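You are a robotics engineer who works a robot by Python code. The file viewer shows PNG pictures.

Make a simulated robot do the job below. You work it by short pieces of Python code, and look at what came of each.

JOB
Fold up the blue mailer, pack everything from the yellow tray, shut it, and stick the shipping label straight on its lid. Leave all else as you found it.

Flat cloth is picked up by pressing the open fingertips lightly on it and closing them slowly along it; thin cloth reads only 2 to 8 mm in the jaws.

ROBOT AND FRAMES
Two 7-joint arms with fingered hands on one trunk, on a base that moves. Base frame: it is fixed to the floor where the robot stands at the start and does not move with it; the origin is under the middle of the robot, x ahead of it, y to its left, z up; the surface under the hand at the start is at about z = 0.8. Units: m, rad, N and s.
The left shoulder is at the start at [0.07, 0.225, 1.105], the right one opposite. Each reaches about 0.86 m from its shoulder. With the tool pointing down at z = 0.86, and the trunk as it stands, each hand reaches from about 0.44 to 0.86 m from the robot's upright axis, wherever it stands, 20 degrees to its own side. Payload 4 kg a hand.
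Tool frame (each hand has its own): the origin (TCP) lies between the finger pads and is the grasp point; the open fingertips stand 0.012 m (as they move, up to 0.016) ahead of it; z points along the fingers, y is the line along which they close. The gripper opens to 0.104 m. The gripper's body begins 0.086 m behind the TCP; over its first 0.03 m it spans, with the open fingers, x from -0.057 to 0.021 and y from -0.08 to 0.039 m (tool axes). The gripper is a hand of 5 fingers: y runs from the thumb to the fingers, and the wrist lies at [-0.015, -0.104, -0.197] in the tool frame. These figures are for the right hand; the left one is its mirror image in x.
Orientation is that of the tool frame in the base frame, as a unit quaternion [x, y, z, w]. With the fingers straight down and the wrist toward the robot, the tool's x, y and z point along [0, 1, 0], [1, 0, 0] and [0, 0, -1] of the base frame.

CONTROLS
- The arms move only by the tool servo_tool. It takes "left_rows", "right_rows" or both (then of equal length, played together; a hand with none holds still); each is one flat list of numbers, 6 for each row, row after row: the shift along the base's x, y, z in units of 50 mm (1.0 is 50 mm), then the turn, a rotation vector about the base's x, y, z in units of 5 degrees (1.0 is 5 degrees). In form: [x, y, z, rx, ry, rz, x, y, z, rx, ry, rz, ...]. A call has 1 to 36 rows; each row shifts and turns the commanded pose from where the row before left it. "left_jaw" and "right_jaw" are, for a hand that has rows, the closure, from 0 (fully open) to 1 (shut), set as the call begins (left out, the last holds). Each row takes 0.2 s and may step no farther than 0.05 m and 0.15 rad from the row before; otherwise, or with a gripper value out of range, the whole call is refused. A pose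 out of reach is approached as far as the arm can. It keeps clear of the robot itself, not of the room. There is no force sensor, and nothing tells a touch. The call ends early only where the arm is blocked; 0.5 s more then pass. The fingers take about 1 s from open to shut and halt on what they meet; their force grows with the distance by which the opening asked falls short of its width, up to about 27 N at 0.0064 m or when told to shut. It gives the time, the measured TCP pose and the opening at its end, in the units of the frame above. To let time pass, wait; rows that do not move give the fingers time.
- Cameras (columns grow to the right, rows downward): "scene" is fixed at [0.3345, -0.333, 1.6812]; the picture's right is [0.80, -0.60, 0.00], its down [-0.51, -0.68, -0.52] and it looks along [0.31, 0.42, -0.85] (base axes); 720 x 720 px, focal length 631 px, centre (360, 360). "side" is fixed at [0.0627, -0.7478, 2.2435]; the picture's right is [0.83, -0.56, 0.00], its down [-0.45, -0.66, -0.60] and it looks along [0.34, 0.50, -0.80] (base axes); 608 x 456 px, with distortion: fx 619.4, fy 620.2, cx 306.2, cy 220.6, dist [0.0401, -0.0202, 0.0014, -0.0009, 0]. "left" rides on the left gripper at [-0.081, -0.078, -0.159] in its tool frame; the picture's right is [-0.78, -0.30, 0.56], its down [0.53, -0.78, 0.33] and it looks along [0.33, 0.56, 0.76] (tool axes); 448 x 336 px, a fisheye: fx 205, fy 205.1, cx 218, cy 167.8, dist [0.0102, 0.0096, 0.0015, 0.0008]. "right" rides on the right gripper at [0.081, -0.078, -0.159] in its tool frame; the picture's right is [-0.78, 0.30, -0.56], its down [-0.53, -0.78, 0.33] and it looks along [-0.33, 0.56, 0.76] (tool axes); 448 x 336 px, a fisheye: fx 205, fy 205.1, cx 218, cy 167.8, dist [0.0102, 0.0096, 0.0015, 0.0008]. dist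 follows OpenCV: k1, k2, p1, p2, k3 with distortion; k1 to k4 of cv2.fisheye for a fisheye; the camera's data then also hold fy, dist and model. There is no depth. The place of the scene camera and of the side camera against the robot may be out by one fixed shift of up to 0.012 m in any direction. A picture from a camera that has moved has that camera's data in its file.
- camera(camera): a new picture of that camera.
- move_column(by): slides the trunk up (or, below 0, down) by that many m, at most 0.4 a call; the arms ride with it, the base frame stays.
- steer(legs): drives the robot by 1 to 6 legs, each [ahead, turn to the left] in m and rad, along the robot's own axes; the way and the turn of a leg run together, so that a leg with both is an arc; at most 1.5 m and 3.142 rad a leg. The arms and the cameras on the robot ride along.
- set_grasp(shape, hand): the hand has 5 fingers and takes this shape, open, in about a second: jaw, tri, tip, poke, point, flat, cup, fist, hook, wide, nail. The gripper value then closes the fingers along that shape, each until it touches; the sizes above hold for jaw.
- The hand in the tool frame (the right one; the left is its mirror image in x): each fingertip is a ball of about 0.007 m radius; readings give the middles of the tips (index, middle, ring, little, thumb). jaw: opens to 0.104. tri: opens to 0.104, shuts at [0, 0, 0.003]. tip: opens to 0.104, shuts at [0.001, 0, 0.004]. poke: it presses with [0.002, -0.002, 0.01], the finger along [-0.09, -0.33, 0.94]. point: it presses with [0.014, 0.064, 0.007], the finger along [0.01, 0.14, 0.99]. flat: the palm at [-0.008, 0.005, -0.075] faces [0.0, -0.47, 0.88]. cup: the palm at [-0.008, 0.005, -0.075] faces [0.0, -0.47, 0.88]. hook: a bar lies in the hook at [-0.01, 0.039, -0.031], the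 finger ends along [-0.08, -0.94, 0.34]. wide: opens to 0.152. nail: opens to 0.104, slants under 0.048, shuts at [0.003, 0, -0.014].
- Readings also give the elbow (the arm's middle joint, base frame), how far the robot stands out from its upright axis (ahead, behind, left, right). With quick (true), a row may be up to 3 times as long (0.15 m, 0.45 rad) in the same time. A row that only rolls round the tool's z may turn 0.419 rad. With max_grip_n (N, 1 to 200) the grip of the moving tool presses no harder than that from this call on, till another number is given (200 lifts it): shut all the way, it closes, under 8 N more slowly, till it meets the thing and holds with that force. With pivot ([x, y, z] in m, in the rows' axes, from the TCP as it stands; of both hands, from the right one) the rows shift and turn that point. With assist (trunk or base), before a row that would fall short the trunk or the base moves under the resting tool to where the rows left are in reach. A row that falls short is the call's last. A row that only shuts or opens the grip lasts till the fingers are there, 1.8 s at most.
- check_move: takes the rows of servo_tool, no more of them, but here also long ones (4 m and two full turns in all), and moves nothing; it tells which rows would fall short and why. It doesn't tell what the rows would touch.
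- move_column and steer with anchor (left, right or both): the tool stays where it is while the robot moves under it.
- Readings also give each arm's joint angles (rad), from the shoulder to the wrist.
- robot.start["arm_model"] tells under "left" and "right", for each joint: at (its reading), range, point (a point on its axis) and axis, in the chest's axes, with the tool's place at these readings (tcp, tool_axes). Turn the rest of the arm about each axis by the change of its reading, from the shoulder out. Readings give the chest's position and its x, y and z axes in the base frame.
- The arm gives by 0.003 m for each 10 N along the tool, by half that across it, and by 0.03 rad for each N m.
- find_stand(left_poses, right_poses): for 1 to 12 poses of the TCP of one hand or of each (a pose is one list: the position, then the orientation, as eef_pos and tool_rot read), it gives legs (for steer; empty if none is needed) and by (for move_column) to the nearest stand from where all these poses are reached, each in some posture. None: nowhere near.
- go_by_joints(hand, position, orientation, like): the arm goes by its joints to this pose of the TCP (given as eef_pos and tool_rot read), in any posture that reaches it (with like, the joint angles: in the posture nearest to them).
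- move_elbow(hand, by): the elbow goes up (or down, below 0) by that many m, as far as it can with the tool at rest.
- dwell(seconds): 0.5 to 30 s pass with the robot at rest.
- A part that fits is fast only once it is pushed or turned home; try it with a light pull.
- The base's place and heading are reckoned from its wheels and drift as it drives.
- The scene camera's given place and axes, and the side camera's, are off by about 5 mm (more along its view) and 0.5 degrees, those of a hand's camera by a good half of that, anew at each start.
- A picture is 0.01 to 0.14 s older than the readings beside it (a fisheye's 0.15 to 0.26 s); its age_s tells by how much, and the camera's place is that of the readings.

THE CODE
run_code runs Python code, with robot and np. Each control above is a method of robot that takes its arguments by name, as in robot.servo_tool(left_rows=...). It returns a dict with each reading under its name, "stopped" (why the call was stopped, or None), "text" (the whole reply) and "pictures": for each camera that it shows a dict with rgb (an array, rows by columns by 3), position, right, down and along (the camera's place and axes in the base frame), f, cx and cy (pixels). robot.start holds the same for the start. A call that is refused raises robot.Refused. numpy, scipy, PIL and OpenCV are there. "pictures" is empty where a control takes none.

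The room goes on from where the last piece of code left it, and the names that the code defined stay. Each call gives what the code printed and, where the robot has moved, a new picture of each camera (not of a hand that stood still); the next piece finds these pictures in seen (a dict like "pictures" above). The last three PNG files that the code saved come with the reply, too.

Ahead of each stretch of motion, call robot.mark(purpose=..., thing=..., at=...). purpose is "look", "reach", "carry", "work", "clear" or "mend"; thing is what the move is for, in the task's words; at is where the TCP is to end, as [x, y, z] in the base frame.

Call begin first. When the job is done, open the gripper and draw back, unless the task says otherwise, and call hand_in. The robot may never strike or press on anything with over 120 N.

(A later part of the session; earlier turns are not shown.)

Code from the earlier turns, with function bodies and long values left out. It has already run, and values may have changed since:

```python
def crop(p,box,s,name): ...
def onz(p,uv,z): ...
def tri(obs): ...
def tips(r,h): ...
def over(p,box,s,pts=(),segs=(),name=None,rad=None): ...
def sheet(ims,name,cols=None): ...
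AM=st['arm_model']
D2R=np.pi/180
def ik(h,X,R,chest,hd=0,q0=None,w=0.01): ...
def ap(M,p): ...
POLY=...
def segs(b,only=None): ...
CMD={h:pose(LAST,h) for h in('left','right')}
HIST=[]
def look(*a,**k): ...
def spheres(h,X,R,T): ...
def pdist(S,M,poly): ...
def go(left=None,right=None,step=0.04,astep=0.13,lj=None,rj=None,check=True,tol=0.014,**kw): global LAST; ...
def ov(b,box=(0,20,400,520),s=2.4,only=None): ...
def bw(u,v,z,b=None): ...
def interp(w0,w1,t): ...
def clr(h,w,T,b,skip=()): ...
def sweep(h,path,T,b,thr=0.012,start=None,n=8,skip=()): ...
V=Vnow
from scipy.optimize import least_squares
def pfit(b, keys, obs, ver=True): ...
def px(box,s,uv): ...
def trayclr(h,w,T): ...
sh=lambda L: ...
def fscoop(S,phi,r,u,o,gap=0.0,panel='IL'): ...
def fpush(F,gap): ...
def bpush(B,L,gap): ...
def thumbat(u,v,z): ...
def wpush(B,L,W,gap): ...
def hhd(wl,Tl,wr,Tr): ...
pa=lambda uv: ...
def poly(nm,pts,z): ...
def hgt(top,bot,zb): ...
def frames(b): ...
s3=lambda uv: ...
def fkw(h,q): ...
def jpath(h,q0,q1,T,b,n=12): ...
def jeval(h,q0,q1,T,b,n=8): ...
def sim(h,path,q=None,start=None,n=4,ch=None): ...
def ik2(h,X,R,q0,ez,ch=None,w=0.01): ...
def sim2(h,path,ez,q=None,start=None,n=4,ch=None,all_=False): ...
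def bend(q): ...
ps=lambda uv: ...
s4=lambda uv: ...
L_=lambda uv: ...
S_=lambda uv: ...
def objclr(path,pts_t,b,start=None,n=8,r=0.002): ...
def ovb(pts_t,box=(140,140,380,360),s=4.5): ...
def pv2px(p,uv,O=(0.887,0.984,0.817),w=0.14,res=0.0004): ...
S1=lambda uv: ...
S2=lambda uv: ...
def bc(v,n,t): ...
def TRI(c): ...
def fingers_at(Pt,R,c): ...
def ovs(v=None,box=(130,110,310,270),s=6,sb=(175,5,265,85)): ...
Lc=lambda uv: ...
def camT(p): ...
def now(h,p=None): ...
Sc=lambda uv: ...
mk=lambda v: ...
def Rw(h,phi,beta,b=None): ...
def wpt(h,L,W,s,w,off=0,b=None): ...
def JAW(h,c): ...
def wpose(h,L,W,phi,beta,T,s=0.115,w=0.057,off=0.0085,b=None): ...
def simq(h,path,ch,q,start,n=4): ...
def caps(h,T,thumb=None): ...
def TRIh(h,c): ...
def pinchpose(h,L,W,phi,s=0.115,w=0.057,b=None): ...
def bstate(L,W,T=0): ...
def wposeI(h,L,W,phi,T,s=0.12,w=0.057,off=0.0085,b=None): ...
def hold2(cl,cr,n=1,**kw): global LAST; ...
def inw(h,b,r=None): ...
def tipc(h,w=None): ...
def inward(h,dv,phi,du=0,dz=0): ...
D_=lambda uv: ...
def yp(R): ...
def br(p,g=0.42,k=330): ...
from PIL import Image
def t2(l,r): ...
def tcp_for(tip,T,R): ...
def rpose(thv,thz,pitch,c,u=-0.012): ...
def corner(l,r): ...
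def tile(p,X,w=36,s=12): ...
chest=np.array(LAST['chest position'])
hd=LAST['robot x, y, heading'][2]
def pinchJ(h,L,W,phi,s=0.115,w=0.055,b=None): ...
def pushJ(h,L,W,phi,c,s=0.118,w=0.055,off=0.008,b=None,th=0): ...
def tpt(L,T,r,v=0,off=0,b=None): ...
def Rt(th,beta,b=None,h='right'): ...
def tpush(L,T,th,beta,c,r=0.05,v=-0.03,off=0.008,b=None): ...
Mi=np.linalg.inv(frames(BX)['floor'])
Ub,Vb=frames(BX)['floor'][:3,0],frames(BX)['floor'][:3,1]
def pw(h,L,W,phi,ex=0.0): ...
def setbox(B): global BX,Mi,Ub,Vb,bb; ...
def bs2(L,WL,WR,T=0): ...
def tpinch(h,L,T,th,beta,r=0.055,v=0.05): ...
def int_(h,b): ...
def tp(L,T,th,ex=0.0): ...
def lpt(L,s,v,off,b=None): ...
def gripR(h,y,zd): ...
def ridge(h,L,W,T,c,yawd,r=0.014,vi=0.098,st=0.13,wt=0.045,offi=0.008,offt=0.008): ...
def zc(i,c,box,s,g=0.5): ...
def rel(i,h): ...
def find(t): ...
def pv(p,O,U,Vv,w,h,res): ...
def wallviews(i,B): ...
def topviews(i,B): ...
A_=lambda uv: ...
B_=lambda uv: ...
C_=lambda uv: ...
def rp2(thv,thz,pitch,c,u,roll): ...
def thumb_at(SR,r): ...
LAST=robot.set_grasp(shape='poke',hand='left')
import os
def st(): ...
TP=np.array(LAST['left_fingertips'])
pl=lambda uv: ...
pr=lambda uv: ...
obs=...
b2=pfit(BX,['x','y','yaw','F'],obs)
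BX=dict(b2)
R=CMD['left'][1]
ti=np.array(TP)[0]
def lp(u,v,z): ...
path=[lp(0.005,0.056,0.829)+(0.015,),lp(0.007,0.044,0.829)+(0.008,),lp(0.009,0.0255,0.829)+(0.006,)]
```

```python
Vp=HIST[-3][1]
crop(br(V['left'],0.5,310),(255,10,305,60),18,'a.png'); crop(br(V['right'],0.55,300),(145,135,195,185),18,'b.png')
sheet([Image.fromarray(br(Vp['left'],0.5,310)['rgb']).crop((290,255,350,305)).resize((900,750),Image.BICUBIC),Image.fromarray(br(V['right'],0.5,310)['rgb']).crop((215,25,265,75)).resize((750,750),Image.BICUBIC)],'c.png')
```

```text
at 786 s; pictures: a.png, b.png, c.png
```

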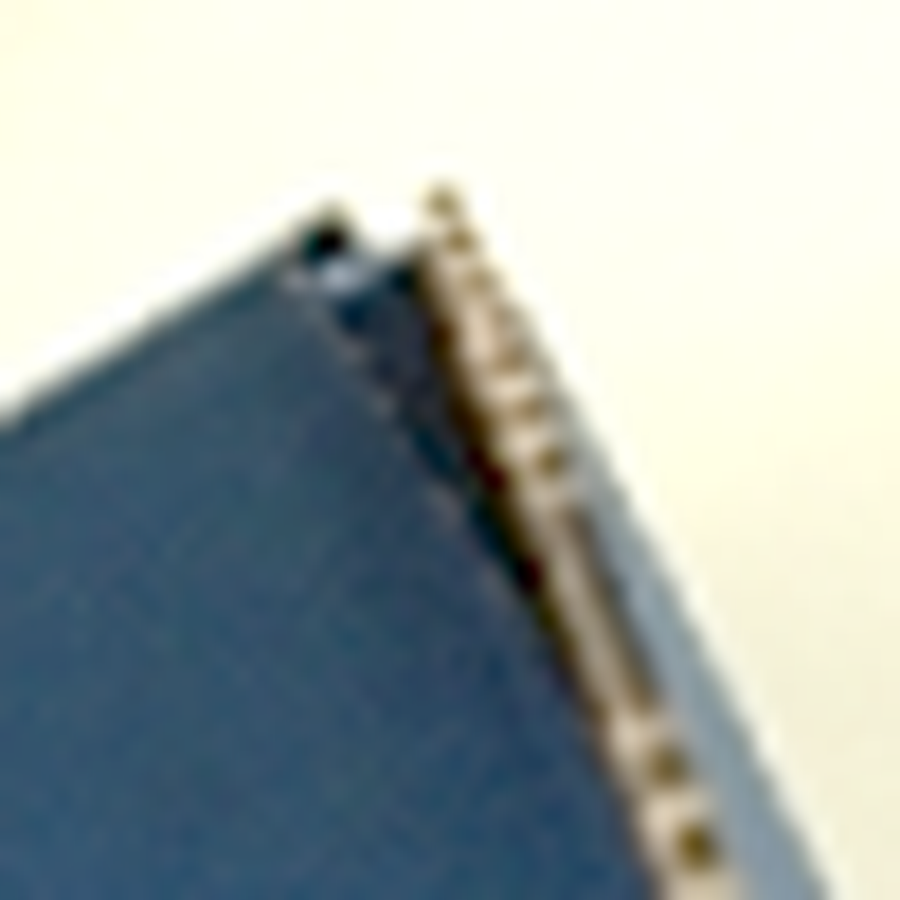

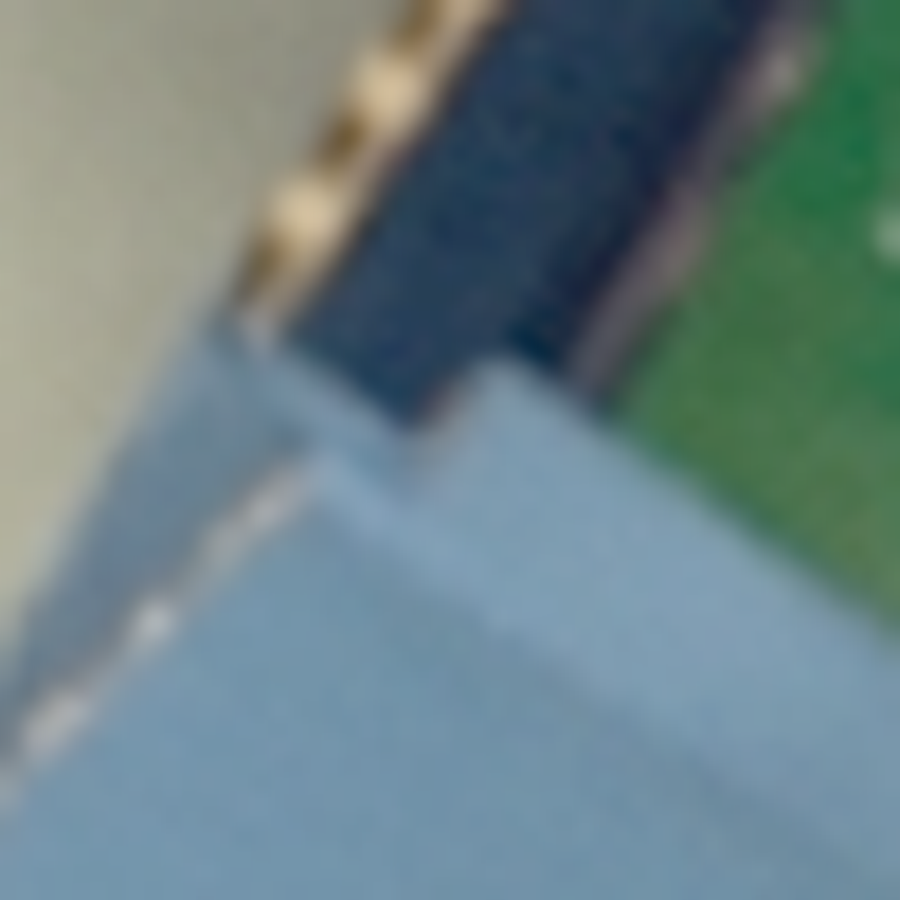

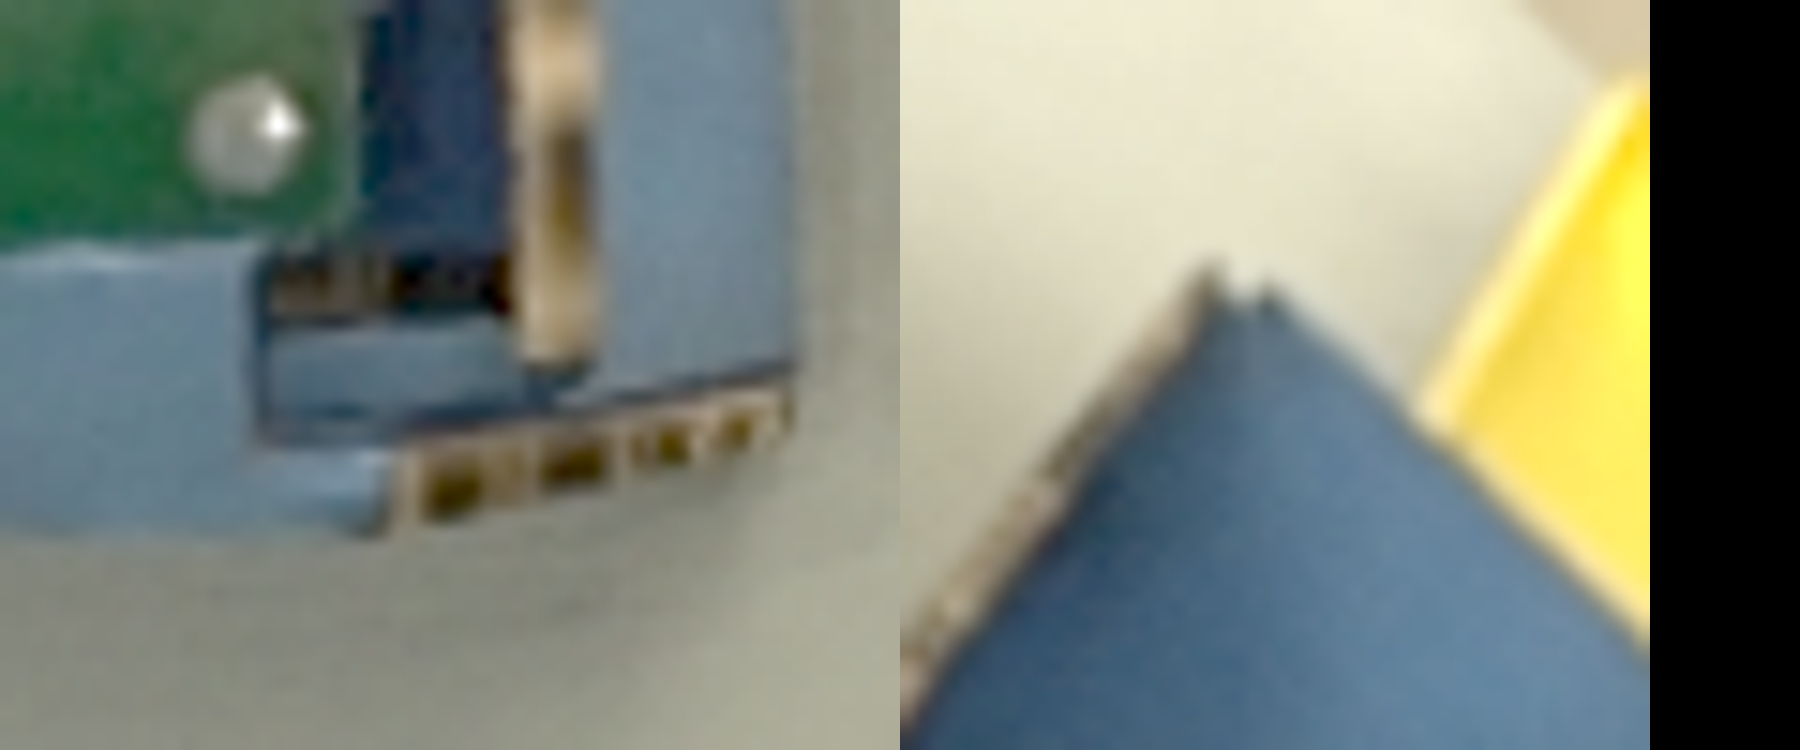

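```python
for n,o in [('R inner',[(V['left'],px((255,10),18,(283,272))),(V['right'],px((145,135),18,(492,355)))]),
            ('R outer',[(V['left'],px((255,10),18,(335,205))),(V['right'],px((145,135),18,(308,462)))]),
            ('L inner',[(Vp['left'],px((290,255),15,(255,245))),(V['right'],px((215,25),15,(368,288)))]),
            ('F top R',[(V['left'],px((255,10),18,(440,185))),(V['right'],px((145,135),18,(232,300)))]),
            ('F top L',[(Vp['left'],px((290,255),15,(590,370))),(V['right'],px((215,25),15,(312,262)))])]:
    X,e=tri(o); print(n,np.round(ap(Mi,X),4),np.round(e,1).tolist())
```

```text
R inner [-0.0866 -0.1253  0.0856] [[0.1, -0.0], [0.2, 0.1]]
R outer [-0.0907 -0.1339  0.0845] [[0.2, -0.1], [0.3, 0.1]]
L inner [-0.0894  0.1252  0.0897] [[1.9, -0.2], [0.5, 0.2]]
F top R [-0.0969 -0.1293  0.0839] [[0.1, -0.0], [0.1, 0.1]]
F top L [-0.0972  0.1297  0.0855] [[-1.4, 0.2], [-0.3, -0.2]]
at 786 s; pictures: none, as the robot has not moved
```

```python
print(AM['right']['range']); print(AM['left']['range']); print(LAST['chest position'],chest,hd)
print(LAST['left_joint angles'],LAST['right_joint angles'])
def partclr(h,w,T,b,panels):
    S,N=spheres(h,np.array(w[0]),w[1],T); G=frames(b); N=np.array(N); out={}
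    S[N=='wrist',3]=0.036
    for k in panels:
        d,q=pdist(S,G[k],POLY[k])
        out[k]={n:round(d[N==n].min()*1e3) for n in dict.fromkeys(N) if d[N==n].min()<0.02}
    return out
for h in('left','right'):
    k='WL' if h=='left' else 'WR'
    for yawd in (30,42,55):
        w,d1,d2=ridge(h,0,100,57,0.4,yawd,r=0.008,vi=0.092)
        print(h,yawd,round(d1,4),round(d2,4),np.round(w[1][:,2],2),np.round(w[1][:,1],2),partclr(h,w,JAW(h,0.4),bs2(0,100,100,57),['L','T',k]))
        print(np.round([ap(Mi,w[0]+w[1]@t) for t in JAW(h,0.4)],3).tolist())
        sols=[]
        for q0 in ([1.05,1.39,-1.71,2.34,-0.15,-0.56,2.54],[1.5,0.5,-2.47,1.69,-0.22,0.4,1.25],[0.5,0.5,-0.5,2.0,1.0,-0.8,0.6],[0.3,0.7,-0.8,2.0,-1.5,0.8,0.],[0.3,0.7,-0.8,2.0,2,0.8,0.]):
            q_,e1,e2,el=ik(h,w[0],w[1],chest,hd,q0)
            if e1<0.002 and e2<0.02: print('   ',np.round(q_,2),np.round(el,2))
```

```text
[[-1.15192, 2.96706], [-0.40143, 2.56563], [-2.56563, 2.56563], [0.03491, 2.51327], [-2.86234, 2.86234], [-2.00713, 2.00713], [-3.00197, 3.00197]]
[[-1.15192, 2.96706], [-0.40143, 2.56563], [-2.56563, 2.56563], [0.03491, 2.51327], [-2.86234, 2.86234], [-2.00713, 2.00713], [-3.00197, 3.00197]]
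[0.1657, 0.3706, 1.3101] [0.1651 0.3711 1.3093] -0.045
[1.239, 0.717, -2.203, 1.841, -0.394, -0.302, 1.529] [1.574, 0.504, -2.498, 1.765, -0.206, 0.162, 1.281]
left 30 0.0784 0.0776 [ 0.24 -0.79 -0.57] [ 0.63 -0.32  0.71] {'L': {np.str_('f0'): 3, np.str_('f1'): 3, np.str_('f2'): 15}, 'T': {np.str_('f0'): -1, np.str_('f1'): 3, np.str_('f2'): 15}, 'WL': {np.str_('f1'): 19, np.str_('f2'): 18, np.str_('th'): 16, np.str_('tht'): 0}}
[[0.088, 0.092, 0.27], [0.101, 0.1, 0.263], [0.114, 0.111, 0.259], [0.121, 0.132, 0.261], [0.045, 0.123, 0.214]]
    [ 0.13  1.1  -0.61  1.93 -0.08  0.36  1.43] [0.3  0.88 1.15]
    [ 1.24  1.24 -1.98  1.93  1.03  0.59  0.53] [0.37 0.89 1.26]
    [-0.09  0.34  0.17  1.93  1.69 -1.   -0.75] [0.24 0.71 1.  ]
    [ 0.11  1.09 -0.58  1.93 -0.15  0.36  1.49] [0.29 0.88 1.15]
    [ 0.78  1.26 -1.44  1.93  0.78  0.47  0.72] [0.35 0.9  1.23]
left 42 0.0784 0.0776 [ 0.44 -0.63 -0.64] [ 0.62 -0.31  0.72] {'L': {np.str_('f0'): 3, np.str_('f1'): 3, np.str_('f2'): 12}, 'T': {np.str_('f0'): -1, np.str_('palm'): 16, np.str_('f1'): 3, np.str_('f2'): 12}, 'WL': {np.str_('f1'): 17, np.str_('f2'): 16, np.str_('th'): 14, np.str_('tht'): 0}}
[[0.088, 0.092, 0.27], [0.1, 0.104, 0.265], [0.111, 0.117, 0.265], [0.114, 0.138, 0.27], [0.045, 0.123, 0.214]]
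    [ 1.09  1.29 -1.82  2.12 -1.52 -0.51  2.89] [0.35 0.9  1.25]
    [ 1.53  1.21 -2.35  2.12  1.68  0.68 -0.22] [0.39 0.89 1.29]
    [-0.03  1.08 -0.48  2.12  0.76  0.05  0.39] [0.27 0.88 1.15]
    [-0.07  1.05 -0.43  2.12 -0.2   0.04  1.32] [0.26 0.87 1.14]
    [ 0.33  1.25 -0.96  2.12  1.49  0.27 -0.24] [0.31 0.9  1.2 ]
left 55 0.0784 0.0776 [ 0.63 -0.39 -0.67] [ 0.61 -0.3   0.74] {'L': {np.str_('f0'): 3, np.str_('f1'): 3, np.str_('f2'): 10}, 'T': {np.str_('f0'): -1, np.str_('palm'): 4, np.str_('f1'): 3, np.str_('f2'): 10}, 'WL': {np.str_('f1'): 16, np.str_('f2'): 16, np.str_('th'): 10, np.str_('tht'): 0}}
[[0.088, 0.092, 0.27], [0.098, 0.106, 0.269], [0.105, 0.122, 0.272], [0.102, 0.142, 0.281], [0.045, 0.123, 0.214]]
    [ 0.98  1.25 -1.77  2.27 -0.99 -0.77  2.13] [0.36 0.89 1.24]
    [ 1.28  1.21 -2.11  2.27 -1.01 -0.86  2.21] [0.38 0.89 1.26]
    [-0.28  0.63 -0.15  2.27  0.45 -0.33  0.16] [0.2  0.79 1.05]
    [-0.2   0.88 -0.35  2.27 -0.3  -0.3   1.05] [0.23 0.84 1.09]
    [ 0.42  1.22 -1.14  2.27  2.21  0.61 -1.19] [0.32 0.89 1.19]
right 30 0.0784 0.0776 [ 0.17  0.8  -0.57] [0.6  0.38 0.71] {'L': {np.str_('f0'): 3, np.str_('f1'): 3, np.str_('f2'): 15}, 'T': {np.str_('f0'): -1, np.str_('f1'): 3, np.str_('f2'): 15}, 'WR': {np.str_('f1'): 19, np.str_('f2'): 18, np.str_('th'): 16, np.str_('tht'): 0}}
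[[0.088, -0.092, 0.27], [0.101, -0.1, 0.263], [0.114, -0.111, 0.259], [0.121, -0.132, 0.261], [0.045, -0.123, 0.214]]
    [ 0.57  0.9  -1.02  1.83 -0.28  0.32  1.63] [ 0.34 -0.11  1.13]
    [ 0.91  0.97 -1.47  1.83  0.54  0.35  0.94] [ 0.37 -0.13  1.19]
    [ 0.11  0.33 -0.15  1.83  1.64 -0.91 -0.72] [0.27 0.04 1.  ]
    [ 0.54  0.9  -0.99  1.83 -0.34  0.32  1.68] [ 0.34 -0.11  1.13]
    [ 1.15  0.96 -1.79  1.83  0.91  0.45  0.65] [ 0.4  -0.12  1.22]
right 42 0.0784 0.0776 [ 0.38  0.67 -0.64] [0.59 0.36 0.72] {'L': {np.str_('f0'): 3, np.str_('f1'): 3, np.str_('f2'): 12}, 'T': {np.str_('f0'): -1, np.str_('palm'): 16, np.str_('f1'): 3, np.str_('f2'): 12}, 'WR': {np.str_('f1'): 17, np.str_('f2'): 16, np.str_('th'): 14, np.str_('tht'): 0}}
[[0.088, -0.092, 0.27], [0.1, -0.104, 0.265], [0.111, -0.117, 0.265], [0.114, -0.138, 0.27], [0.045, -0.123, 0.214]]
    [ 1.09  1.   -1.74  2.02 -1.39 -0.38  2.76] [ 0.38 -0.13  1.22]
    [ 1.58  0.85 -2.36  2.02  1.83  0.72 -0.23] [ 0.44 -0.1   1.3 ]
    [ 0.43  0.9  -0.92  2.02  0.8  -0.04  0.33] [ 0.31 -0.11  1.12]
    [ 0.47  0.92 -0.97  2.02 -0.15 -0.03  1.3 ] [ 0.32 -0.11  1.13]
    [ 0.34  0.85 -0.79  2.02  1.3  -0.11 -0.21] [ 0.3 -0.1  1.1]
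right 55 0.0784 0.0776 [ 0.59  0.45 -0.67] [0.58 0.35 0.74] {'L': {np.str_('f0'): 3, np.str_('f1'): 3, np.str_('f2'): 10}, 'T': {np.str_('f0'): -1, np.str_('palm'): 4, np.str_('f1'): 3, np.str_('f2'): 10}, 'WR': {np.str_('f1'): 16, np.str_('f2'): 16, np.str_('th'): 10, np.str_('tht'): 0}}
[[0.088, -0.092, 0.27], [0.098, -0.106, 0.269], [0.105, -0.122, 0.272], [0.102, -0.142, 0.281], [0.045, -0.123, 0.214]]
    [ 1.07  0.95 -1.77  2.17 -0.84 -0.71  1.99] [ 0.39 -0.12  1.21]
    [ 1.14  0.94 -1.86  2.17 -0.85 -0.74  2.04] [ 0.4  -0.12  1.22]
    [ 0.03  0.55 -0.48  2.17  0.39 -0.4   0.18] [ 0.24 -0.02  1.02]
    [ 0.22  0.77 -0.76  2.17 -0.19 -0.37  0.94] [ 0.28 -0.08  1.07]
    [ 0.8   0.96 -1.46  2.17  2.38  0.59 -1.34] [ 0.36 -0.12  1.17]
at 786 s; pictures: none, as the robot has not moved
```

```python
def arcsim(h,yawd,q0,c=0.4,Ls=(0,10,20,30,40,50,56),ch=None,**kw):
    ch=chest if ch is None else ch
    w0,_,_=ridge(h,0,100,57,c,yawd,**kw); G0=frames(dict(BX,L=0))['L']; q_=np.array(q0); out=[]
    for L in Ls:
        M=frames(dict(BX,L=L))['L']@np.linalg.inv(G0); w=(ap(M,w0[0]),M[:3,:3]@w0[1])
        q_,e1,e2,el=ik(h,w[0],w[1],ch,hd,q_)
        cl=clr(h,w,JAW(h,c),bs2(L,100,100,57)); s='SL' if h=='left' else 'SR'
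        print(h[0],yawd,L,np.round(q_,2),round(e1*1e3),np.round(el,2),'table',cl['table'][1],round(cl['table'][0]*1e3),'tray',round(trayclr(h,w,JAW(h,c))[0]*1e3),'wall',cl[s][1],round(cl[s][0]*1e3))
for yawd in (15,28):
    arcsim('left',yawd,[0.9,1.1,-1.6,1.9,0.5,0.5,1.0],r=0.008,vi=0.092)
    arcsim('right',yawd,[0.9,0.97,-1.47,1.83,0.54,0.35,0.94],r=0.008,vi=0.092)
```

```text
l 15 0 [ 0.94  1.16 -1.61  1.7   0.49  0.77  1.19] 0 [0.38 0.88 1.22] table tht 209 tray 182 wall tht 121
l 15 10 [ 0.85  1.19 -1.57  1.75  0.52  0.83  0.94] 0 [0.36 0.89 1.22] table tht 199 tray 168 wall tht 112
l 15 20 [ 0.76  1.2  -1.55  1.78  0.52  0.91  0.7 ] 0 [0.35 0.89 1.21] table wrist 182 tray 150 wall tht 98
l 15 30 [ 0.67  1.19 -1.54  1.77  0.5   1.    0.48] 0 [0.35 0.89 1.2 ] table wrist 159 tray 127 wall tht 82
l 15 40 [ 0.6   1.16 -1.53  1.73  0.46  1.09  0.28] 0 [0.34 0.88 1.19] table wrist 133 tray 103 wall tht 62
l 15 50 [ 0.53  1.11 -1.53  1.66  0.41  1.18  0.1 ] 0 [0.34 0.88 1.17] table cam 103 tray 78 wall th 41
l 15 56 [ 0.5   1.08 -1.52  1.6   0.37  1.24 -0.01] 0 [0.34 0.87 1.16] table cam 76 tray 63 wall th 27
r 15 0 [ 1.06  0.87 -1.67  1.58  0.4   0.71  1.3 ] 0 [ 0.41 -0.11  1.2 ] table tht 209 tray 446 wall tht 122
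r 15 10 [ 0.95  0.91 -1.6   1.65  0.39  0.75  1.08] 0 [ 0.39 -0.11  1.18] table tht 199 tray 446 wall tht 112
r 15 20 [ 0.85  0.94 -1.55  1.68  0.37  0.81  0.86] 0 [ 0.37 -0.12  1.17] table wrist 182 tray 441 wall tht 98
r 15 30 [ 0.76  0.94 -1.52  1.68  0.34  0.89  0.66] 0 [ 0.36 -0.12  1.16] table wrist 159 tray 435 wall tht 82
r 15 40 [ 0.68  0.93 -1.49  1.65  0.29  0.98  0.47] 0 [ 0.35 -0.11  1.14] table wrist 133 tray 427 wall tht 63
r 15 50 [ 0.61  0.89 -1.48  1.58  0.24  1.08  0.29] 0 [ 0.34 -0.11  1.13] table cam 103 tray 418 wall th 40
r 15 56 [ 0.58  0.86 -1.47  1.53  0.2   1.14  0.19] 0 [ 0.34 -0.1   1.12] table cam 76 tray 412 wall th 26
l 28 0 [ 0.81  1.25 -1.47  1.9   0.71  0.51  0.81] 0 [0.35 0.9  1.23] table tht 209 tray 205 wall tht 121
l 28 10 [ 0.68  1.27 -1.43  1.94  0.78  0.63  0.52] 0 [0.34 0.9  1.22] table tht 199 tray 184 wall tht 112
l 28 20 [ 0.58  1.26 -1.42  1.94  0.77  0.77  0.28] 0 [0.33 0.9  1.21] table tht 185 tray 160 wall tht 98
l 28 30 [ 0.49  1.23 -1.43  1.9   0.73  0.91  0.09] 0 [0.32 0.89 1.2 ] table wrist 159 tray 135 wall tht 82
l 28 40 [ 0.42  1.17 -1.44  1.82  0.65  1.05 -0.07] 0 [0.32 0.89 1.18] table wrist 125 tray 110 wall th 62
l 28 50 [ 0.37  1.1  -1.45  1.71  0.56  1.19 -0.22] 0 [0.32 0.88 1.15] table cam 82 tray 85 wall th 39
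l 28 56 [ 0.34  1.05 -1.45  1.63  0.51  1.27 -0.3 ] 0 [0.32 0.87 1.14] table cam 52 tray 71 wall th 24
r 28 0 [ 0.94  0.96 -1.52  1.8   0.52  0.4   1.  ] 0 [ 0.38 -0.12  1.19] table tht 209 tray 448 wall tht 122
r 28 10 [ 0.77  0.99 -1.4   1.85  0.53  0.47  0.75] 0 [ 0.35 -0.13  1.17] table tht 199 tray 446 wall tht 112
r 28 20 [ 0.63  1.   -1.34  1.86  0.51  0.59  0.52] 0 [ 0.33 -0.13  1.15] table tht 185 tray 441 wall tht 98
r 28 30 [ 0.52  0.98 -1.31  1.83  0.47  0.72  0.33] 0 [ 0.32 -0.12  1.14] table wrist 159 tray 435 wall tht 82
r 28 40 [ 0.44  0.95 -1.3   1.76  0.4   0.87  0.17] 0 [ 0.31 -0.12  1.12] table wrist 125 tray 427 wall th 62
r 28 50 [ 0.38  0.89 -1.3   1.65  0.32  1.03  0.02] 0 [ 0.3  -0.11  1.11] table cam 82 tray 418 wall th 39
r 28 56 [ 0.36  0.85 -1.3   1.57  0.27  1.12 -0.06] 0 [ 0.3  -0.1   1.09] table cam 52 tray 412 wall th 24
at 786 s; pictures: none, as the robot has not moved
```

```python
def ridge2(h,W=99,T=57,yawd=18,vi=0.088,st=0.128,wt=0.056,gi=0.001,gm=0.0,b=None,verbose=False):
    b=dict(b or BX,L=0,T=T); b['WL']=b['WR']=W; G=frames(b); sg=1 if h=='left' else -1
    Pt=wpt(h,0,W,st,wt,0.0075,b)
    zd=-sg*Vb*np.cos(yawd*D2R)+Ub*np.sin(yawd*D2R)
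    def build(x):
        Pm=ap(G['L'],(x[0],sg*vi,-x[1])); D=np.linalg.norm(Pm-Pt)
        cs=np.linspace(0,1,41); ds=[np.linalg.norm(JAW(h,c)[1]-JAW(h,c)[4]) for c in cs]; c=float(np.interp(D,ds[::-1],cs[::-1]))
        J=JAW(h,c); R=gripR(h,Pm-Pt,zd)@gripR(h,J[1]-J[4],np.array([0,0,1.])).T
        return (Pt-R@J[4],R),c
    def dist(w,c,i):
        S=np.r_[w[0]+w[1]@JAW(h,c)[i],0.007][None]
        return min(pdist(S,G[k],POLY[k])[0][0] for k in('L','T'))
    def f(x):
        w,c=build(x); return np.array([dist(w,c,0)-gi,dist(w,c,1)-gm])*1e3
    s=least_squares(f,[0.176,0.009],x_scale=0.001); w,c=build(s.x)
    if verbose:
        print(h,'mid s,off',np.round(s.x,4),'c',round(c,3),'z',np.round(w[1][:,2],2),'y',np.round(w[1][:,1],2)); print('  ',np.round([ap(np.linalg.inv(G['L']),w[0]+w[1]@t) for t in JAW(h,c)],4).tolist())
        print('  ',{k:{str(a):v for a,v in d.items()} for k,d in partclr(h,w,JAW(h,c),b,['L','T','WL' if h=='left' else 'WR']).items()})
    return w,c
for yawd in (12,20,28):
    for st,wt in((0.128,0.056),(0.135,0.056)):
        ridge2('right',yawd=yawd,st=st,wt=wt,vi=0.095,verbose=True)
```

```text
right mid s,off [0.1788 0.0076] c 0.324 z [-0.18  0.94 -0.29] y [0.65 0.34 0.68]
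   [[0.1903, -0.094, 0.0048], [0.1788, -0.095, -0.0076], [0.1695, -0.1001, -0.0212], [0.1634, -0.1179, -0.0336], [0.128, -0.1216, 0.0565]]
   {'L': {'f0': 7, 'f1': 0, 'f2': 13}, 'T': {'f0': 1, 'f1': 0, 'f2': 14}, 'WR': {'th': 16, 'tht': -1}}
right mid s,off [0.1767 0.008 ] c 0.37 z [-0.23  0.93 -0.27] y [0.7  0.35 0.62]
   [[0.1893, -0.0943, 0.0034], [0.1767, -0.095, -0.008], [0.1663, -0.0997, -0.0207], [0.159, -0.1168, -0.0331], [0.135, -0.1216, 0.0565]]
   {'L': {'f0': 5, 'f1': 0, 'f2': 13}, 'T': {'f0': 1, 'f1': 0, 'f2': 15}, 'WR': {'th': 16, 'tht': 0}}
right mid s,off [0.1804 0.0069] c 0.32 z [-0.1   0.92 -0.38] y [0.63 0.35 0.69]
   [[0.1911, -0.0921, 0.0061], [0.1804, -0.095, -0.0069], [0.1725, -0.1018, -0.0205], [0.1686, -0.1209, -0.0319], [0.128, -0.1216, 0.0565]]
   {'L': {'f0': 8, 'f1': 0, 'f2': 13}, 'T': {'f0': 1, 'f1': 0, 'f2': 13}, 'WR': {'th': 16, 'tht': -1}}
right mid s,off [0.1777 0.0079] c 0.366 z [-0.17  0.92 -0.36] y [0.69 0.37 0.62]
   [[0.1897, -0.0926, 0.004], [0.1777, -0.095, -0.0079], [0.1683, -0.1013, -0.0207], [0.163, -0.1195, -0.0324], [0.135, -0.1216, 0.0565]]
   {'L': {'f0': 6, 'f1': 0, 'f2': 13}, 'T': {'f0': 1, 'f1': 0, 'f2': 14}, 'WR': {'th': 16, 'tht': 0}}
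right mid s,off [0.1821 0.006 ] c 0.316 z [ 0.01  0.89 -0.46] y [0.61 0.36 0.7 ]
   [[0.1915, -0.09, 0.0073], [0.1821, -0.095, -0.006], [0.1758, -0.1037, -0.0194], [0.1746, -0.1239, -0.0293], [0.128, -0.1216, 0.0565]]
   {'L': {'f0': 9, 'f1': 0, 'f2': 11}, 'T': {'f0': 1, 'f1': 0, 'f2': 11}, 'WR': {'f2': 19, 'th': 16, 'tht': -1}}
right mid s,off [0.1794 0.0074] c 0.361 z [-0.08  0.89 -0.45] y [0.67 0.38 0.63]
   [[0.1903, -0.0907, 0.0049], [0.1794, -0.095, -0.0074], [0.1715, -0.103, -0.0203], [0.1688, -0.1224, -0.0309], [0.135, -0.1216, 0.0565]]
   {'L': {'f0': 7, 'f1': 0, 'f2': 12}, 'T': {'f0': 1, 'f1': 0, 'f2': 13}, 'WR': {'f2': 20, 'th': 16, 'tht': 0}}
at 786 s; pictures: none, as the robot has not moved
```

```python
GP=dict(yawd=24,st=0.133,wt=0.055,vi=0.094,gi=0.002)
def gripW(h,W,wt,off=0.0075,dz=0.0,b=None):
    w,c=ridge2(h,b=b,**GP); Pt=wpt(h,0 ,W,GP['st']+dz,wt,off,b)
    return (Pt-w[1]@JAW(h,c)[4],w[1]),c
def arcw(w,L,dr=0,L0=0,b=None):
    b=b or BX; G0=frames(dict(b,L=L0))['L']; G1=frames(dict(b,L=L))['L']; M=G1@np.linalg.inv(G0)
    return (ap(M,w[0])+G1[:3,0]*dr,M[:3,:3]@w[1])
PRE={};QP={}
for h,q0 in(('left',[0.9,1.1,-1.6,1.9,0.5,0.5,1.0]),('right',[1.0,0.9,-1.6,1.7,0.45,0.6,1.1])):
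    w,c=ridge2(h,verbose=True,**GP)
    PRE[h],_=gripW(h,53,0.052,0.025,0.008)
    q_,e1,e2,el=ik(h,*PRE[h],chest,hd,q0); QP[h]=q_; print('pre',np.round(PRE[h][0],3),np.round(q_,2),round(e1,4),np.round(el,2))
    for L in(0,20,40,55):
        ww=arcw(w,L); q_,e1,e2,el=ik(h,*ww,chest,hd,q_); cl=clr(h,ww,JAW(h,c),bs2(L,99,99,57)); s='SL' if h=='left' else 'SR'
        print(h[0],L,np.round(q_,2),round(e1*1e3),np.round(el,2),'table',cl['table'][1],round(cl['table'][0]*1e3),'tray',round(trayclr(h,ww,JAW(h,c))[0]*1e3),'wall',cl[s][1],round(cl[s][0]*1e3))
    for T_ in (JAW(h,0),JAW(h,c),TP if h=='left' else JAW(h,0.7)):
        print({k:(round(v[0]*1e3),v[1]) for k,v in clr(h,PRE[h],T_,BX).items() if v[0]<0.03})
```

```text
left mid s,off [0.1821 0.0061] c 0.348 z [ 0.   -0.9  -0.43] y [ 0.66 -0.32  0.68]
   [[0.1924, 0.0903, 0.0069], [0.1821, 0.094, -0.0061], [0.1746, 0.1015, -0.0196], [0.1721, 0.1207, -0.0309], [0.133, 0.1218, 0.0555]]
   {'L': {'f0': 9, 'f1': 0, 'f2': 12}, 'T': {'f0': 2, 'f1': 0, 'f2': 12}, 'WL': {'th': 16, 'tht': -1}}
pre [0.666 0.565 1.055] [ 1.    1.2  -1.63  1.58  0.43  0.89  1.35] 0.0 [0.37 0.89 1.23]
l 0 [ 0.93  1.18 -1.6   1.74  0.51  0.74  1.2 ] 0 [0.37 0.88 1.22] table tht 212 tray 186 wall tht 125
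l 20 [ 0.74  1.21 -1.55  1.81  0.55  0.9   0.7 ] 0 [0.35 0.89 1.21] table wrist 182 tray 150 wall tht 98
l 40 [ 0.58  1.16 -1.54  1.74  0.48  1.09  0.28] 0 [0.34 0.88 1.18] table wrist 130 tray 101 wall tht 59
l 55 [ 0.49  1.08 -1.53  1.61  0.39  1.24  0.02] 0 [0.34 0.87 1.16] table cam 78 tray 63 wall th 23
{'WL': (17, 'tht')}
{'L': (29, 'f0'), 'WL': (18, 'tht')}
{'L': (27, 'f0'), 'WL': (20, 'f0')}
right mid s,off [0.1821 0.0061] c 0.348 z [-0.08  0.9  -0.43] y [0.63 0.38 0.68]
   [[0.1924, -0.0903, 0.0069], [0.1821, -0.094, -0.0061], [0.1746, -0.1015, -0.0196], [0.1721, -0.1207, -0.0309], [0.133, -0.1218, 0.0555]]
   {'L': {'f0': 9, 'f1': 0, 'f2': 12}, 'T': {'f0': 2, 'f1': 0, 'f2': 12}, 'WR': {'th': 16, 'tht': 0}}
pre [0.68  0.242 1.055] [ 1.13  0.91 -1.71  1.48  0.38  0.84  1.43] 0.0 [ 0.41 -0.11  1.21]
r 0 [ 1.05  0.89 -1.67  1.63  0.43  0.68  1.31] 0 [ 0.41 -0.11  1.2 ] table tht 212 tray 447 wall tht 125
r 20 [ 0.84  0.95 -1.56  1.71  0.4   0.79  0.86] 0 [ 0.37 -0.12  1.17] table wrist 182 tray 440 wall tht 98
r 40 [ 0.67  0.93 -1.51  1.67  0.32  0.98  0.46] 0 [ 0.35 -0.12  1.14] table wrist 130 tray 426 wall tht 59
r 55 [ 0.57  0.87 -1.49  1.54  0.23  1.14  0.2 ] 0 [ 0.34 -0.1   1.12] table cam 78 tray 411 wall th 23
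{'WR': (13, 'tht')}
{'L': (29, 'f0'), 'WR': (15, 'tht')}
{'L': (22, 'f0'), 'T': (25, 'f0'), 'WR': (17, 'tht')}
at 786 s; pictures: none, as the robot has not moved
```

```python
GP=dict(yawd=18,st=0.134,wt=0.055,vi=0.094,gi=0.0005)
for h,q0 in(('left',[0.9,1.1,-1.6,1.9,0.5,0.5,1.0]),('right',[1.0,0.9,-1.6,1.7,0.45,0.6,1.1])):
    w,cG=ridge2(h,verbose=True,**GP)
    PRE[h],_=gripW(h,53,0.052,0.028,0.008)
    QP[h]=ik(h,*PRE[h],chest,hd,q0)[0]; print(np.round(PRE[h][0],3),np.round(QP[h],2))
Z=np.array([0,0,1.])
X,R=CMD['right']; TRn=np.array(LAST['right_fingertips'])
r1=(X+0.022*Z-0.012*Ub-0.004*Vb,interp(CMD['right'],PRE['right'],0.06)[1])
r2=(X+0.055*Z-0.025*Ub-0.010*Vb,interp(CMD['right'],PRE['right'],0.2)[1])
r3=(bw(-0.025,-0.20,0.975),interp(CMD['right'],PRE['right'],0.6)[1])
r4=(PRE['right'][0]-0.03*Vb-0.04*Ub-0.01*Z,interp(CMD['right'],PRE['right'],0.92)[1])
PR=[r1,r2,r3,r4,PRE['right']]
sweep('right',PR,TRn,BX,0.02)
for q_,e,el in simq('right',PR,chest,LAST['right_joint angles'],CMD['right'],8): print(np.round(q_,2),round(e,4),np.round(el,2))
X,R=CMD['left']
l1=(X+0.006*Vb+0.02*Z-0.003*Ub,R); l2=(bw(-0.035,0.05,0.915),R)
sweep('left',[l1,l2],TP,BX,0.02)
o=simq('left',[l1,l2],chest,LAST['left_joint angles'],CMD['left'],8); print(np.round(o[-1][0],2))
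for du,dv,dz in((-0.07,0.04,-0.02),(-0.09,0.04,-0.03),(-0.05,0.05,-0.02),(-0.04,0.07,-0.02),(-0.11,0.02,-0.03)):
    M1=(PRE['left'][0]+du*Ub+dv*Vb+dz*Z,PRE['left'][1]); qm=ik('left',*M1,chest,hd,QP['left'])[0]
    print(np.round(M1[0],3),np.round(qm,2),jeval('left',o[-1][0],qm,TP,BX,20),min(v[0] for v in clr('left',M1,JAW('left',0),BX).values()))
```

```text
left mid s,off [0.1772 0.008 ] c 0.367 z [-0.1  -0.93 -0.35] y [ 0.71 -0.31  0.63]
   [[0.1891, 0.092, 0.004], [0.1772, 0.094, -0.008], [0.1678, 0.0999, -0.021], [0.1624, 0.1178, -0.0332], [0.134, 0.1218, 0.0555]]
   {'L': {'f0': 5, 'f1': 0, 'f2': 13}, 'T': {'f0': 1, 'f1': 0, 'f2': 15}, 'WL': {'th': 16, 'tht': 0}}
[0.669 0.569 1.053] [ 1.02  1.14 -1.66  1.47  0.42  1.02  1.51]
right mid s,off [0.1772 0.008 ] c 0.367 z [-0.19  0.92 -0.35] y [0.68 0.38 0.63]
   [[0.1891, -0.092, 0.004], [0.1772, -0.094, -0.008], [0.1678, -0.0999, -0.021], [0.1624, -0.1178, -0.0332], [0.134, -0.1218, 0.0555]]
   {'L': {'f0': 5, 'f1': 0, 'f2': 13}, 'T': {'f0': 0, 'f1': 0, 'f2': 15}, 'WR': {'th': 16, 'tht': -1}}
[0.684 0.24  1.053] [ 1.14  0.85 -1.74  1.35  0.38  0.98  1.58]
r 0 [0.548 0.268 0.876] WR:palm 11i@0.1 | EFR:tht 8o@0.1 | EBR:f2 17i@0.5 | SR:tht 5o@0.1 | IR:f2 9o@1.0
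r 1 [0.535 0.261 0.909] WR:palm 19i@0.1 | EFR:tht 12o@0.1 | SR:tht 9o@0.1 | IR:f2 7o@0.4
r 2 [0.566 0.199 0.975] WR:f3 2o@0.6
r 3 [0.645 0.208 1.043] WR:f0 5o@0.6
r 4 [0.684 0.24  1.053] 
[ 1.59  0.6  -2.47  1.83 -0.19  0.19  1.28] 0.0 [ 0.5  -0.04  1.3 ]
[ 1.56  0.77 -2.38  1.88 -0.15  0.31  1.26] 0.0 [ 0.46 -0.09  1.29]
[ 1.41  1.02 -2.19  1.65  0.15  0.85  1.25] 0.0 [ 0.39 -0.14  1.27]
[ 1.33  0.93 -2.05  1.44  0.47  1.04  1.42] 0.0 [ 0.42 -0.12  1.25]
[ 1.29  0.82 -1.99  1.35  0.58  1.03  1.46] 0.0 [ 0.44 -0.1   1.23]
l 0 [0.587 0.433 0.853] 
l 1 [0.544 0.448 0.915] 
[ 1.51  0.86 -2.38  2.19 -0.28 -0.4   1.45]
[0.597 0.605 1.033] [ 0.92  1.3  -1.71  1.58  0.44  1.11  1.38] (-13, np.float64(0.222), np.float64(1.033), np.float64(0.597)) 0.036031196014261954
[0.577 0.604 1.023] [ 0.88  1.32 -1.72  1.61  0.45  1.12  1.32] (-12, np.float64(0.219), np.float64(1.023), np.float64(0.577)) 0.024091794715632497
[0.617 0.616 1.033] [ 0.94  1.26 -1.7   1.49  0.42  1.15  1.43] (-14, np.float64(0.234), np.float64(1.033), np.float64(0.617)) 0.05167997729701778
[0.626 0.637 1.033] [ 0.95  1.25 -1.7   1.41  0.41  1.21  1.47] (-14, np.float64(0.255), np.float64(1.033), np.float64(0.626)) 0.07126570295487927
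[0.558 0.583 1.023] [ 0.86  1.33 -1.73  1.71  0.47  1.06  1.25] (-9, np.float64(0.211), np.float64(1.023), np.float64(0.558)) 0.005771726956864589
at 786 s; pictures: none, as the robot has not moved
```

```python
r3=(bw(-0.045,-0.21,0.965),interp(CMD['right'],PRE['right'],0.55)[1])
r4=(PRE['right'][0]-0.05*Vb-0.035*Ub-0.012*Z,interp(CMD['right'],PRE['right'],0.92)[1])
PR=[r1,r2,r3,r4,PRE['right']]
sweep('right',PR,TRn,BX,0.03); sweep('right',PR[2:],JAW('right',cG),BX,0.03,start=r2)
def jdet(h,q0,q1,T,b,n=20):
    best={}
    for t in np.linspace(0,1,n+1):
        w=fkw(h,np.array(q0)*(1-t)+np.array(q1)*t)
        for k,v in clr(h,w,T,b).items():
            if k not in best or v[0]<best[k][0]: best[k]=(v[0],v[1],round(t,2))
    return {k:(round(v[0]*1e3),v[1],float(v[2])) for k,v in best.items() if v[0]<0.03}
for l2u,l2v,l2z in((-0.06,0.07,0.925),(-0.075,0.10,0.93),(-0.06,0.13,0.93),(-0.05,0.16,0.935)):
    l1b=(bw(-0.025,0.045,0.895),R); l2=(bw(l2u,l2v,l2z),R)
    sweep('left',[l1,l1b,l2],TP,BX,0.02)
    o=simq('left',[l1,l1b,l2],chest,LAST['left_joint angles'],CMD['left'],8); print(np.round(o[-1][0],2))
    for du,dv,dz in((-0.07,0.05,-0.02),(-0.04,0.06,-0.02)):
        M1=(PRE['left'][0]+du*Ub+dv*Vb+dz*Z,PRE['left'][1]); qm=ik('left',*M1,chest,hd,QP['left'])[0]
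        print('   ',np.round(M1[0],3),jdet('left',o[-1][0],qm,TP,BX))
```

```text
r 0 [0.548 0.268 0.876] WR:palm 11i@0.1 | EFR:tht 8o@0.1 | EBR:f2 17i@0.5 | SR:tht 5o@0.1 | IR:f2 9o@1.0
r 1 [0.535 0.261 0.909] WR:palm 19i@0.1 | EFR:tht 12o@0.1 | EBR:f2 22i@0.1 | SR:tht 9o@0.1 | IR:f2 7o@0.4
r 2 [0.546 0.188 0.965] WR:palm 12i@0.4 | EFR:f1 28i@0.1 | SR:f1 24i@0.1 | IR:f1 23o@0.1
r 3 [0.651 0.188 1.041] WR:f0 21o@0.6
r 4 [0.684 0.24  1.053] L:f0 25o@1.0 | T:f0 29o@1.0 | WR:tht 21o@1.0
r 0 [0.546 0.188 0.965] WR:f3 10i@0.6
r 1 [0.651 0.188 1.041] WR:f1 10o@0.5
r 2 [0.684 0.24  1.053] WR:tht 18o@1.0
l 0 [0.587 0.433 0.853] 
l 1 [0.555 0.443 0.895] 
l 2 [0.518 0.467 0.925] 
[ 1.53  0.95 -2.43  2.28 -0.31 -0.42  1.41]
    [0.597 0.615 1.033] {'WL': (-13, 'palm', 0.6)}
    [0.626 0.627 1.033] {'L': (28, 'palm', 0.6), 'WL': (-14, 'palm', 0.6)}
l 0 [0.587 0.433 0.853] 
l 1 [0.555 0.443 0.895] 
l 2 [0.502 0.496 0.93 ] 
[ 1.57  1.09 -2.5   2.32 -0.35 -0.36  1.37]
    [0.597 0.615 1.033] {'F': (27, 'f0', 0.2), 'WL': (-11, 'palm', 0.6)}
    [0.626 0.627 1.033] {'WL': (-13, 'palm', 0.5), 'SL': (29, 'th', 0.3), 'IL': (26, 'f0', 0.3)}
l 0 [0.587 0.433 0.853] 
l 1 [0.555 0.443 0.895] 
l 2 [0.516 0.527 0.93 ] 
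[ 1.65  1.18 -2.54  2.27 -0.36 -0.21  1.35]
    [0.597 0.615 1.033] {'WL': (-5, 'palm', 0.6), 'EFL': (27, 'f0', 0.2), 'SL': (23, 'f0', 0.2), 'IL': (22, 'f0', 0.2)}
    [0.626 0.627 1.033] {'WL': (-13, 'palm', 0.5), 'EFL': (25, 'f0', 0.2), 'SL': (20, 'f0', 0.2), 'IL': (20, 'f0', 0.2)}
l 0 [0.587 0.433 0.853] 
l 1 [0.555 0.443 0.895] 
l 2 [0.524 0.557 0.935] 
[ 1.7   1.29 -2.55  2.23  0.12 -0.08  0.82]
    [0.597 0.615 1.033] {'WL': (-10, 'f1', 0.65)}
    [0.626 0.627 1.033] {'WL': (-9, 'f2', 0.4)}
at 786 s; pictures: none, as the robot has not moved
```

```python
l1b=(bw(-0.025,0.045,0.895),R); l2=(bw(-0.05,0.07,0.92),R)
o=simq('left',[l1,l1b,l2],chest,LAST['left_joint angles'],CMD['left'],8); q2=o[-1][0]; print(np.round(q2,2))
for u,v,z,f in((-0.05,0.21,0.97,0.6),(-0.06,0.22,0.98,0.7),(-0.04,0.24,0.98,0.7),(-0.07,0.20,0.97,0.7),(-0.05,0.25,0.99,0.8)):
    M1=(bw(u,v,z),interp(CMD['left'],PRE['left'],f)[1]); qm=ik('left',*M1,chest,hd,np.array(q2)*(1-f)+f*QP['left'])[0]
    print(np.round(M1[0],3),np.round(qm,2),jdet('left',q2,qm,TP,BX),{k:(round(v[0]*1e3),v[1]) for k,v in clr('left',M1,JAW('left',0),BX).items() if v[0]<0.03})
    l4=(PRE['left'][0]+0.05*Vb-0.03*Ub-0.012*Z,interp(M1,PRE['left'],0.8)[1])
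    sweep('left',[l4,PRE['left']],JAW('left',cG),BX,0.03,start=M1)
```

```text
[ 1.52  0.94 -2.42  2.24 -0.31 -0.39  1.42]
[0.522 0.607 0.97 ] [ 1.11  1.46 -1.99  1.84  0.22  0.8   1.08] {'F': (29, 'f0', 0.35), 'WL': (18, 'palm', 0.65), 'EFL': (25, 'f0', 0.5), 'SL': (21, 'f0', 0.55), 'IL': (19, 'f0', 0.5)} {'WL': (21, 'f2')}
l 0 [0.637 0.617 1.041] WL:f0 14o@0.5
l 1 [0.669 0.569 1.053] WL:tht 21o@1.0
[0.512 0.617 0.98 ] [ 1.03  1.47 -1.96  1.8   0.28  0.93  1.08] {'F': (21, 'f0', 0.4), 'WL': (26, 'palm', 0.6), 'EFL': (25, 'f0', 0.5), 'SL': (22, 'f0', 0.5), 'IL': (19, 'f0', 0.5)} {}
l 0 [0.637 0.617 1.041] WL:f0 22o@0.5
l 1 [0.669 0.569 1.053] WL:tht 21o@1.0
[0.531 0.638 0.98 ] [ 1.05  1.45 -1.94  1.7   0.26  0.99  1.15] {'F': (29, 'f0', 0.35), 'WL': (11, 'palm', 0.55), 'EFL': (19, 'f0', 0.5), 'SL': (16, 'f0', 0.5), 'IL': (14, 'f0', 0.45)} {}
l 0 [0.637 0.617 1.041] 
l 1 [0.669 0.569 1.053] WL:tht 21o@1.0
[0.502 0.596 0.97 ] [ 0.99  1.44 -1.96  1.84  0.32  0.88  1.01] {'F': (13, 'f0', 0.4), 'EFL': (27, 'f0', 0.55), 'SL': (22, 'th', 0.45), 'IL': (20, 'f0', 0.55)} {}
l 0 [0.637 0.617 1.041] WL:f1 13o@0.5
l 1 [0.669 0.569 1.053] WL:tht 21o@1.0
[0.52  0.647 0.99 ] [ 0.97  1.46 -1.9   1.67  0.32  1.11  1.16] {'F': (20, 'f0', 0.35), 'WL': (18, 'palm', 0.55), 'EFL': (20, 'f0', 0.5), 'SL': (16, 'f0', 0.5), 'IL': (14, 'f0', 0.45)} {}
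l 0 [0.637 0.617 1.041] 
l 1 [0.669 0.569 1.053] WL:tht 21o@1.0
at 786 s; pictures: none, as the robot has not moved
```

```python
M1=(bw(-0.06,0.22,0.98),interp(CMD['left'],PRE['left'],0.7)[1]); qm=ik('left',*M1,chest,hd,np.array(q2)*0.3+0.7*QP['left'])[0]
robot.mark(purpose='reach',thing="the mailer's lid and its two wings",at=[float(x) for x in PRE['right'][0]])
go(left=[l1+(0.015,),l1b+(0.025,),l2],right=[r1+(0.015,),r2+(0.022,),r3],step=0.035)
print(jdet('left',LAST['left_joint angles'],qm,TP,BX))
look(BX); look(BX); ov(BX,(120,20,420,360),3.2)
```

```text
9 rows: every row is in reach
left t 788.6 pos [0.5279 0.4686 0.9202] err mm [-0.5  1.3  0.2] deg [ 0.2 -0.2  0.5] gap 0.0 q [1.442, 0.993, -2.32, 2.243, -0.18, -0.384, 1.251] el [0.4447, 0.8536, 1.2732]
right t 788.6 pos [0.5454 0.1886 0.9633] err mm [-0.8  0.8 -1.7] deg [0.3 0.1 0.3] gap 0.0253 q [1.386, 1.068, -2.166, 1.696, 0.042, 0.826, 1.253] el [0.377, -0.1455, 1.2661]
{'F': (28, 'f0', 0.35), 'WL': (22, 'palm', 0.6), 'EFL': (28, 'f0', 0.5), 'SL': (24, 'f0', 0.5), 'IL': (22, 'f0', 0.45)}
at 789 s; pictures: scene, right, left, side, c.png, a.png, b.png
```

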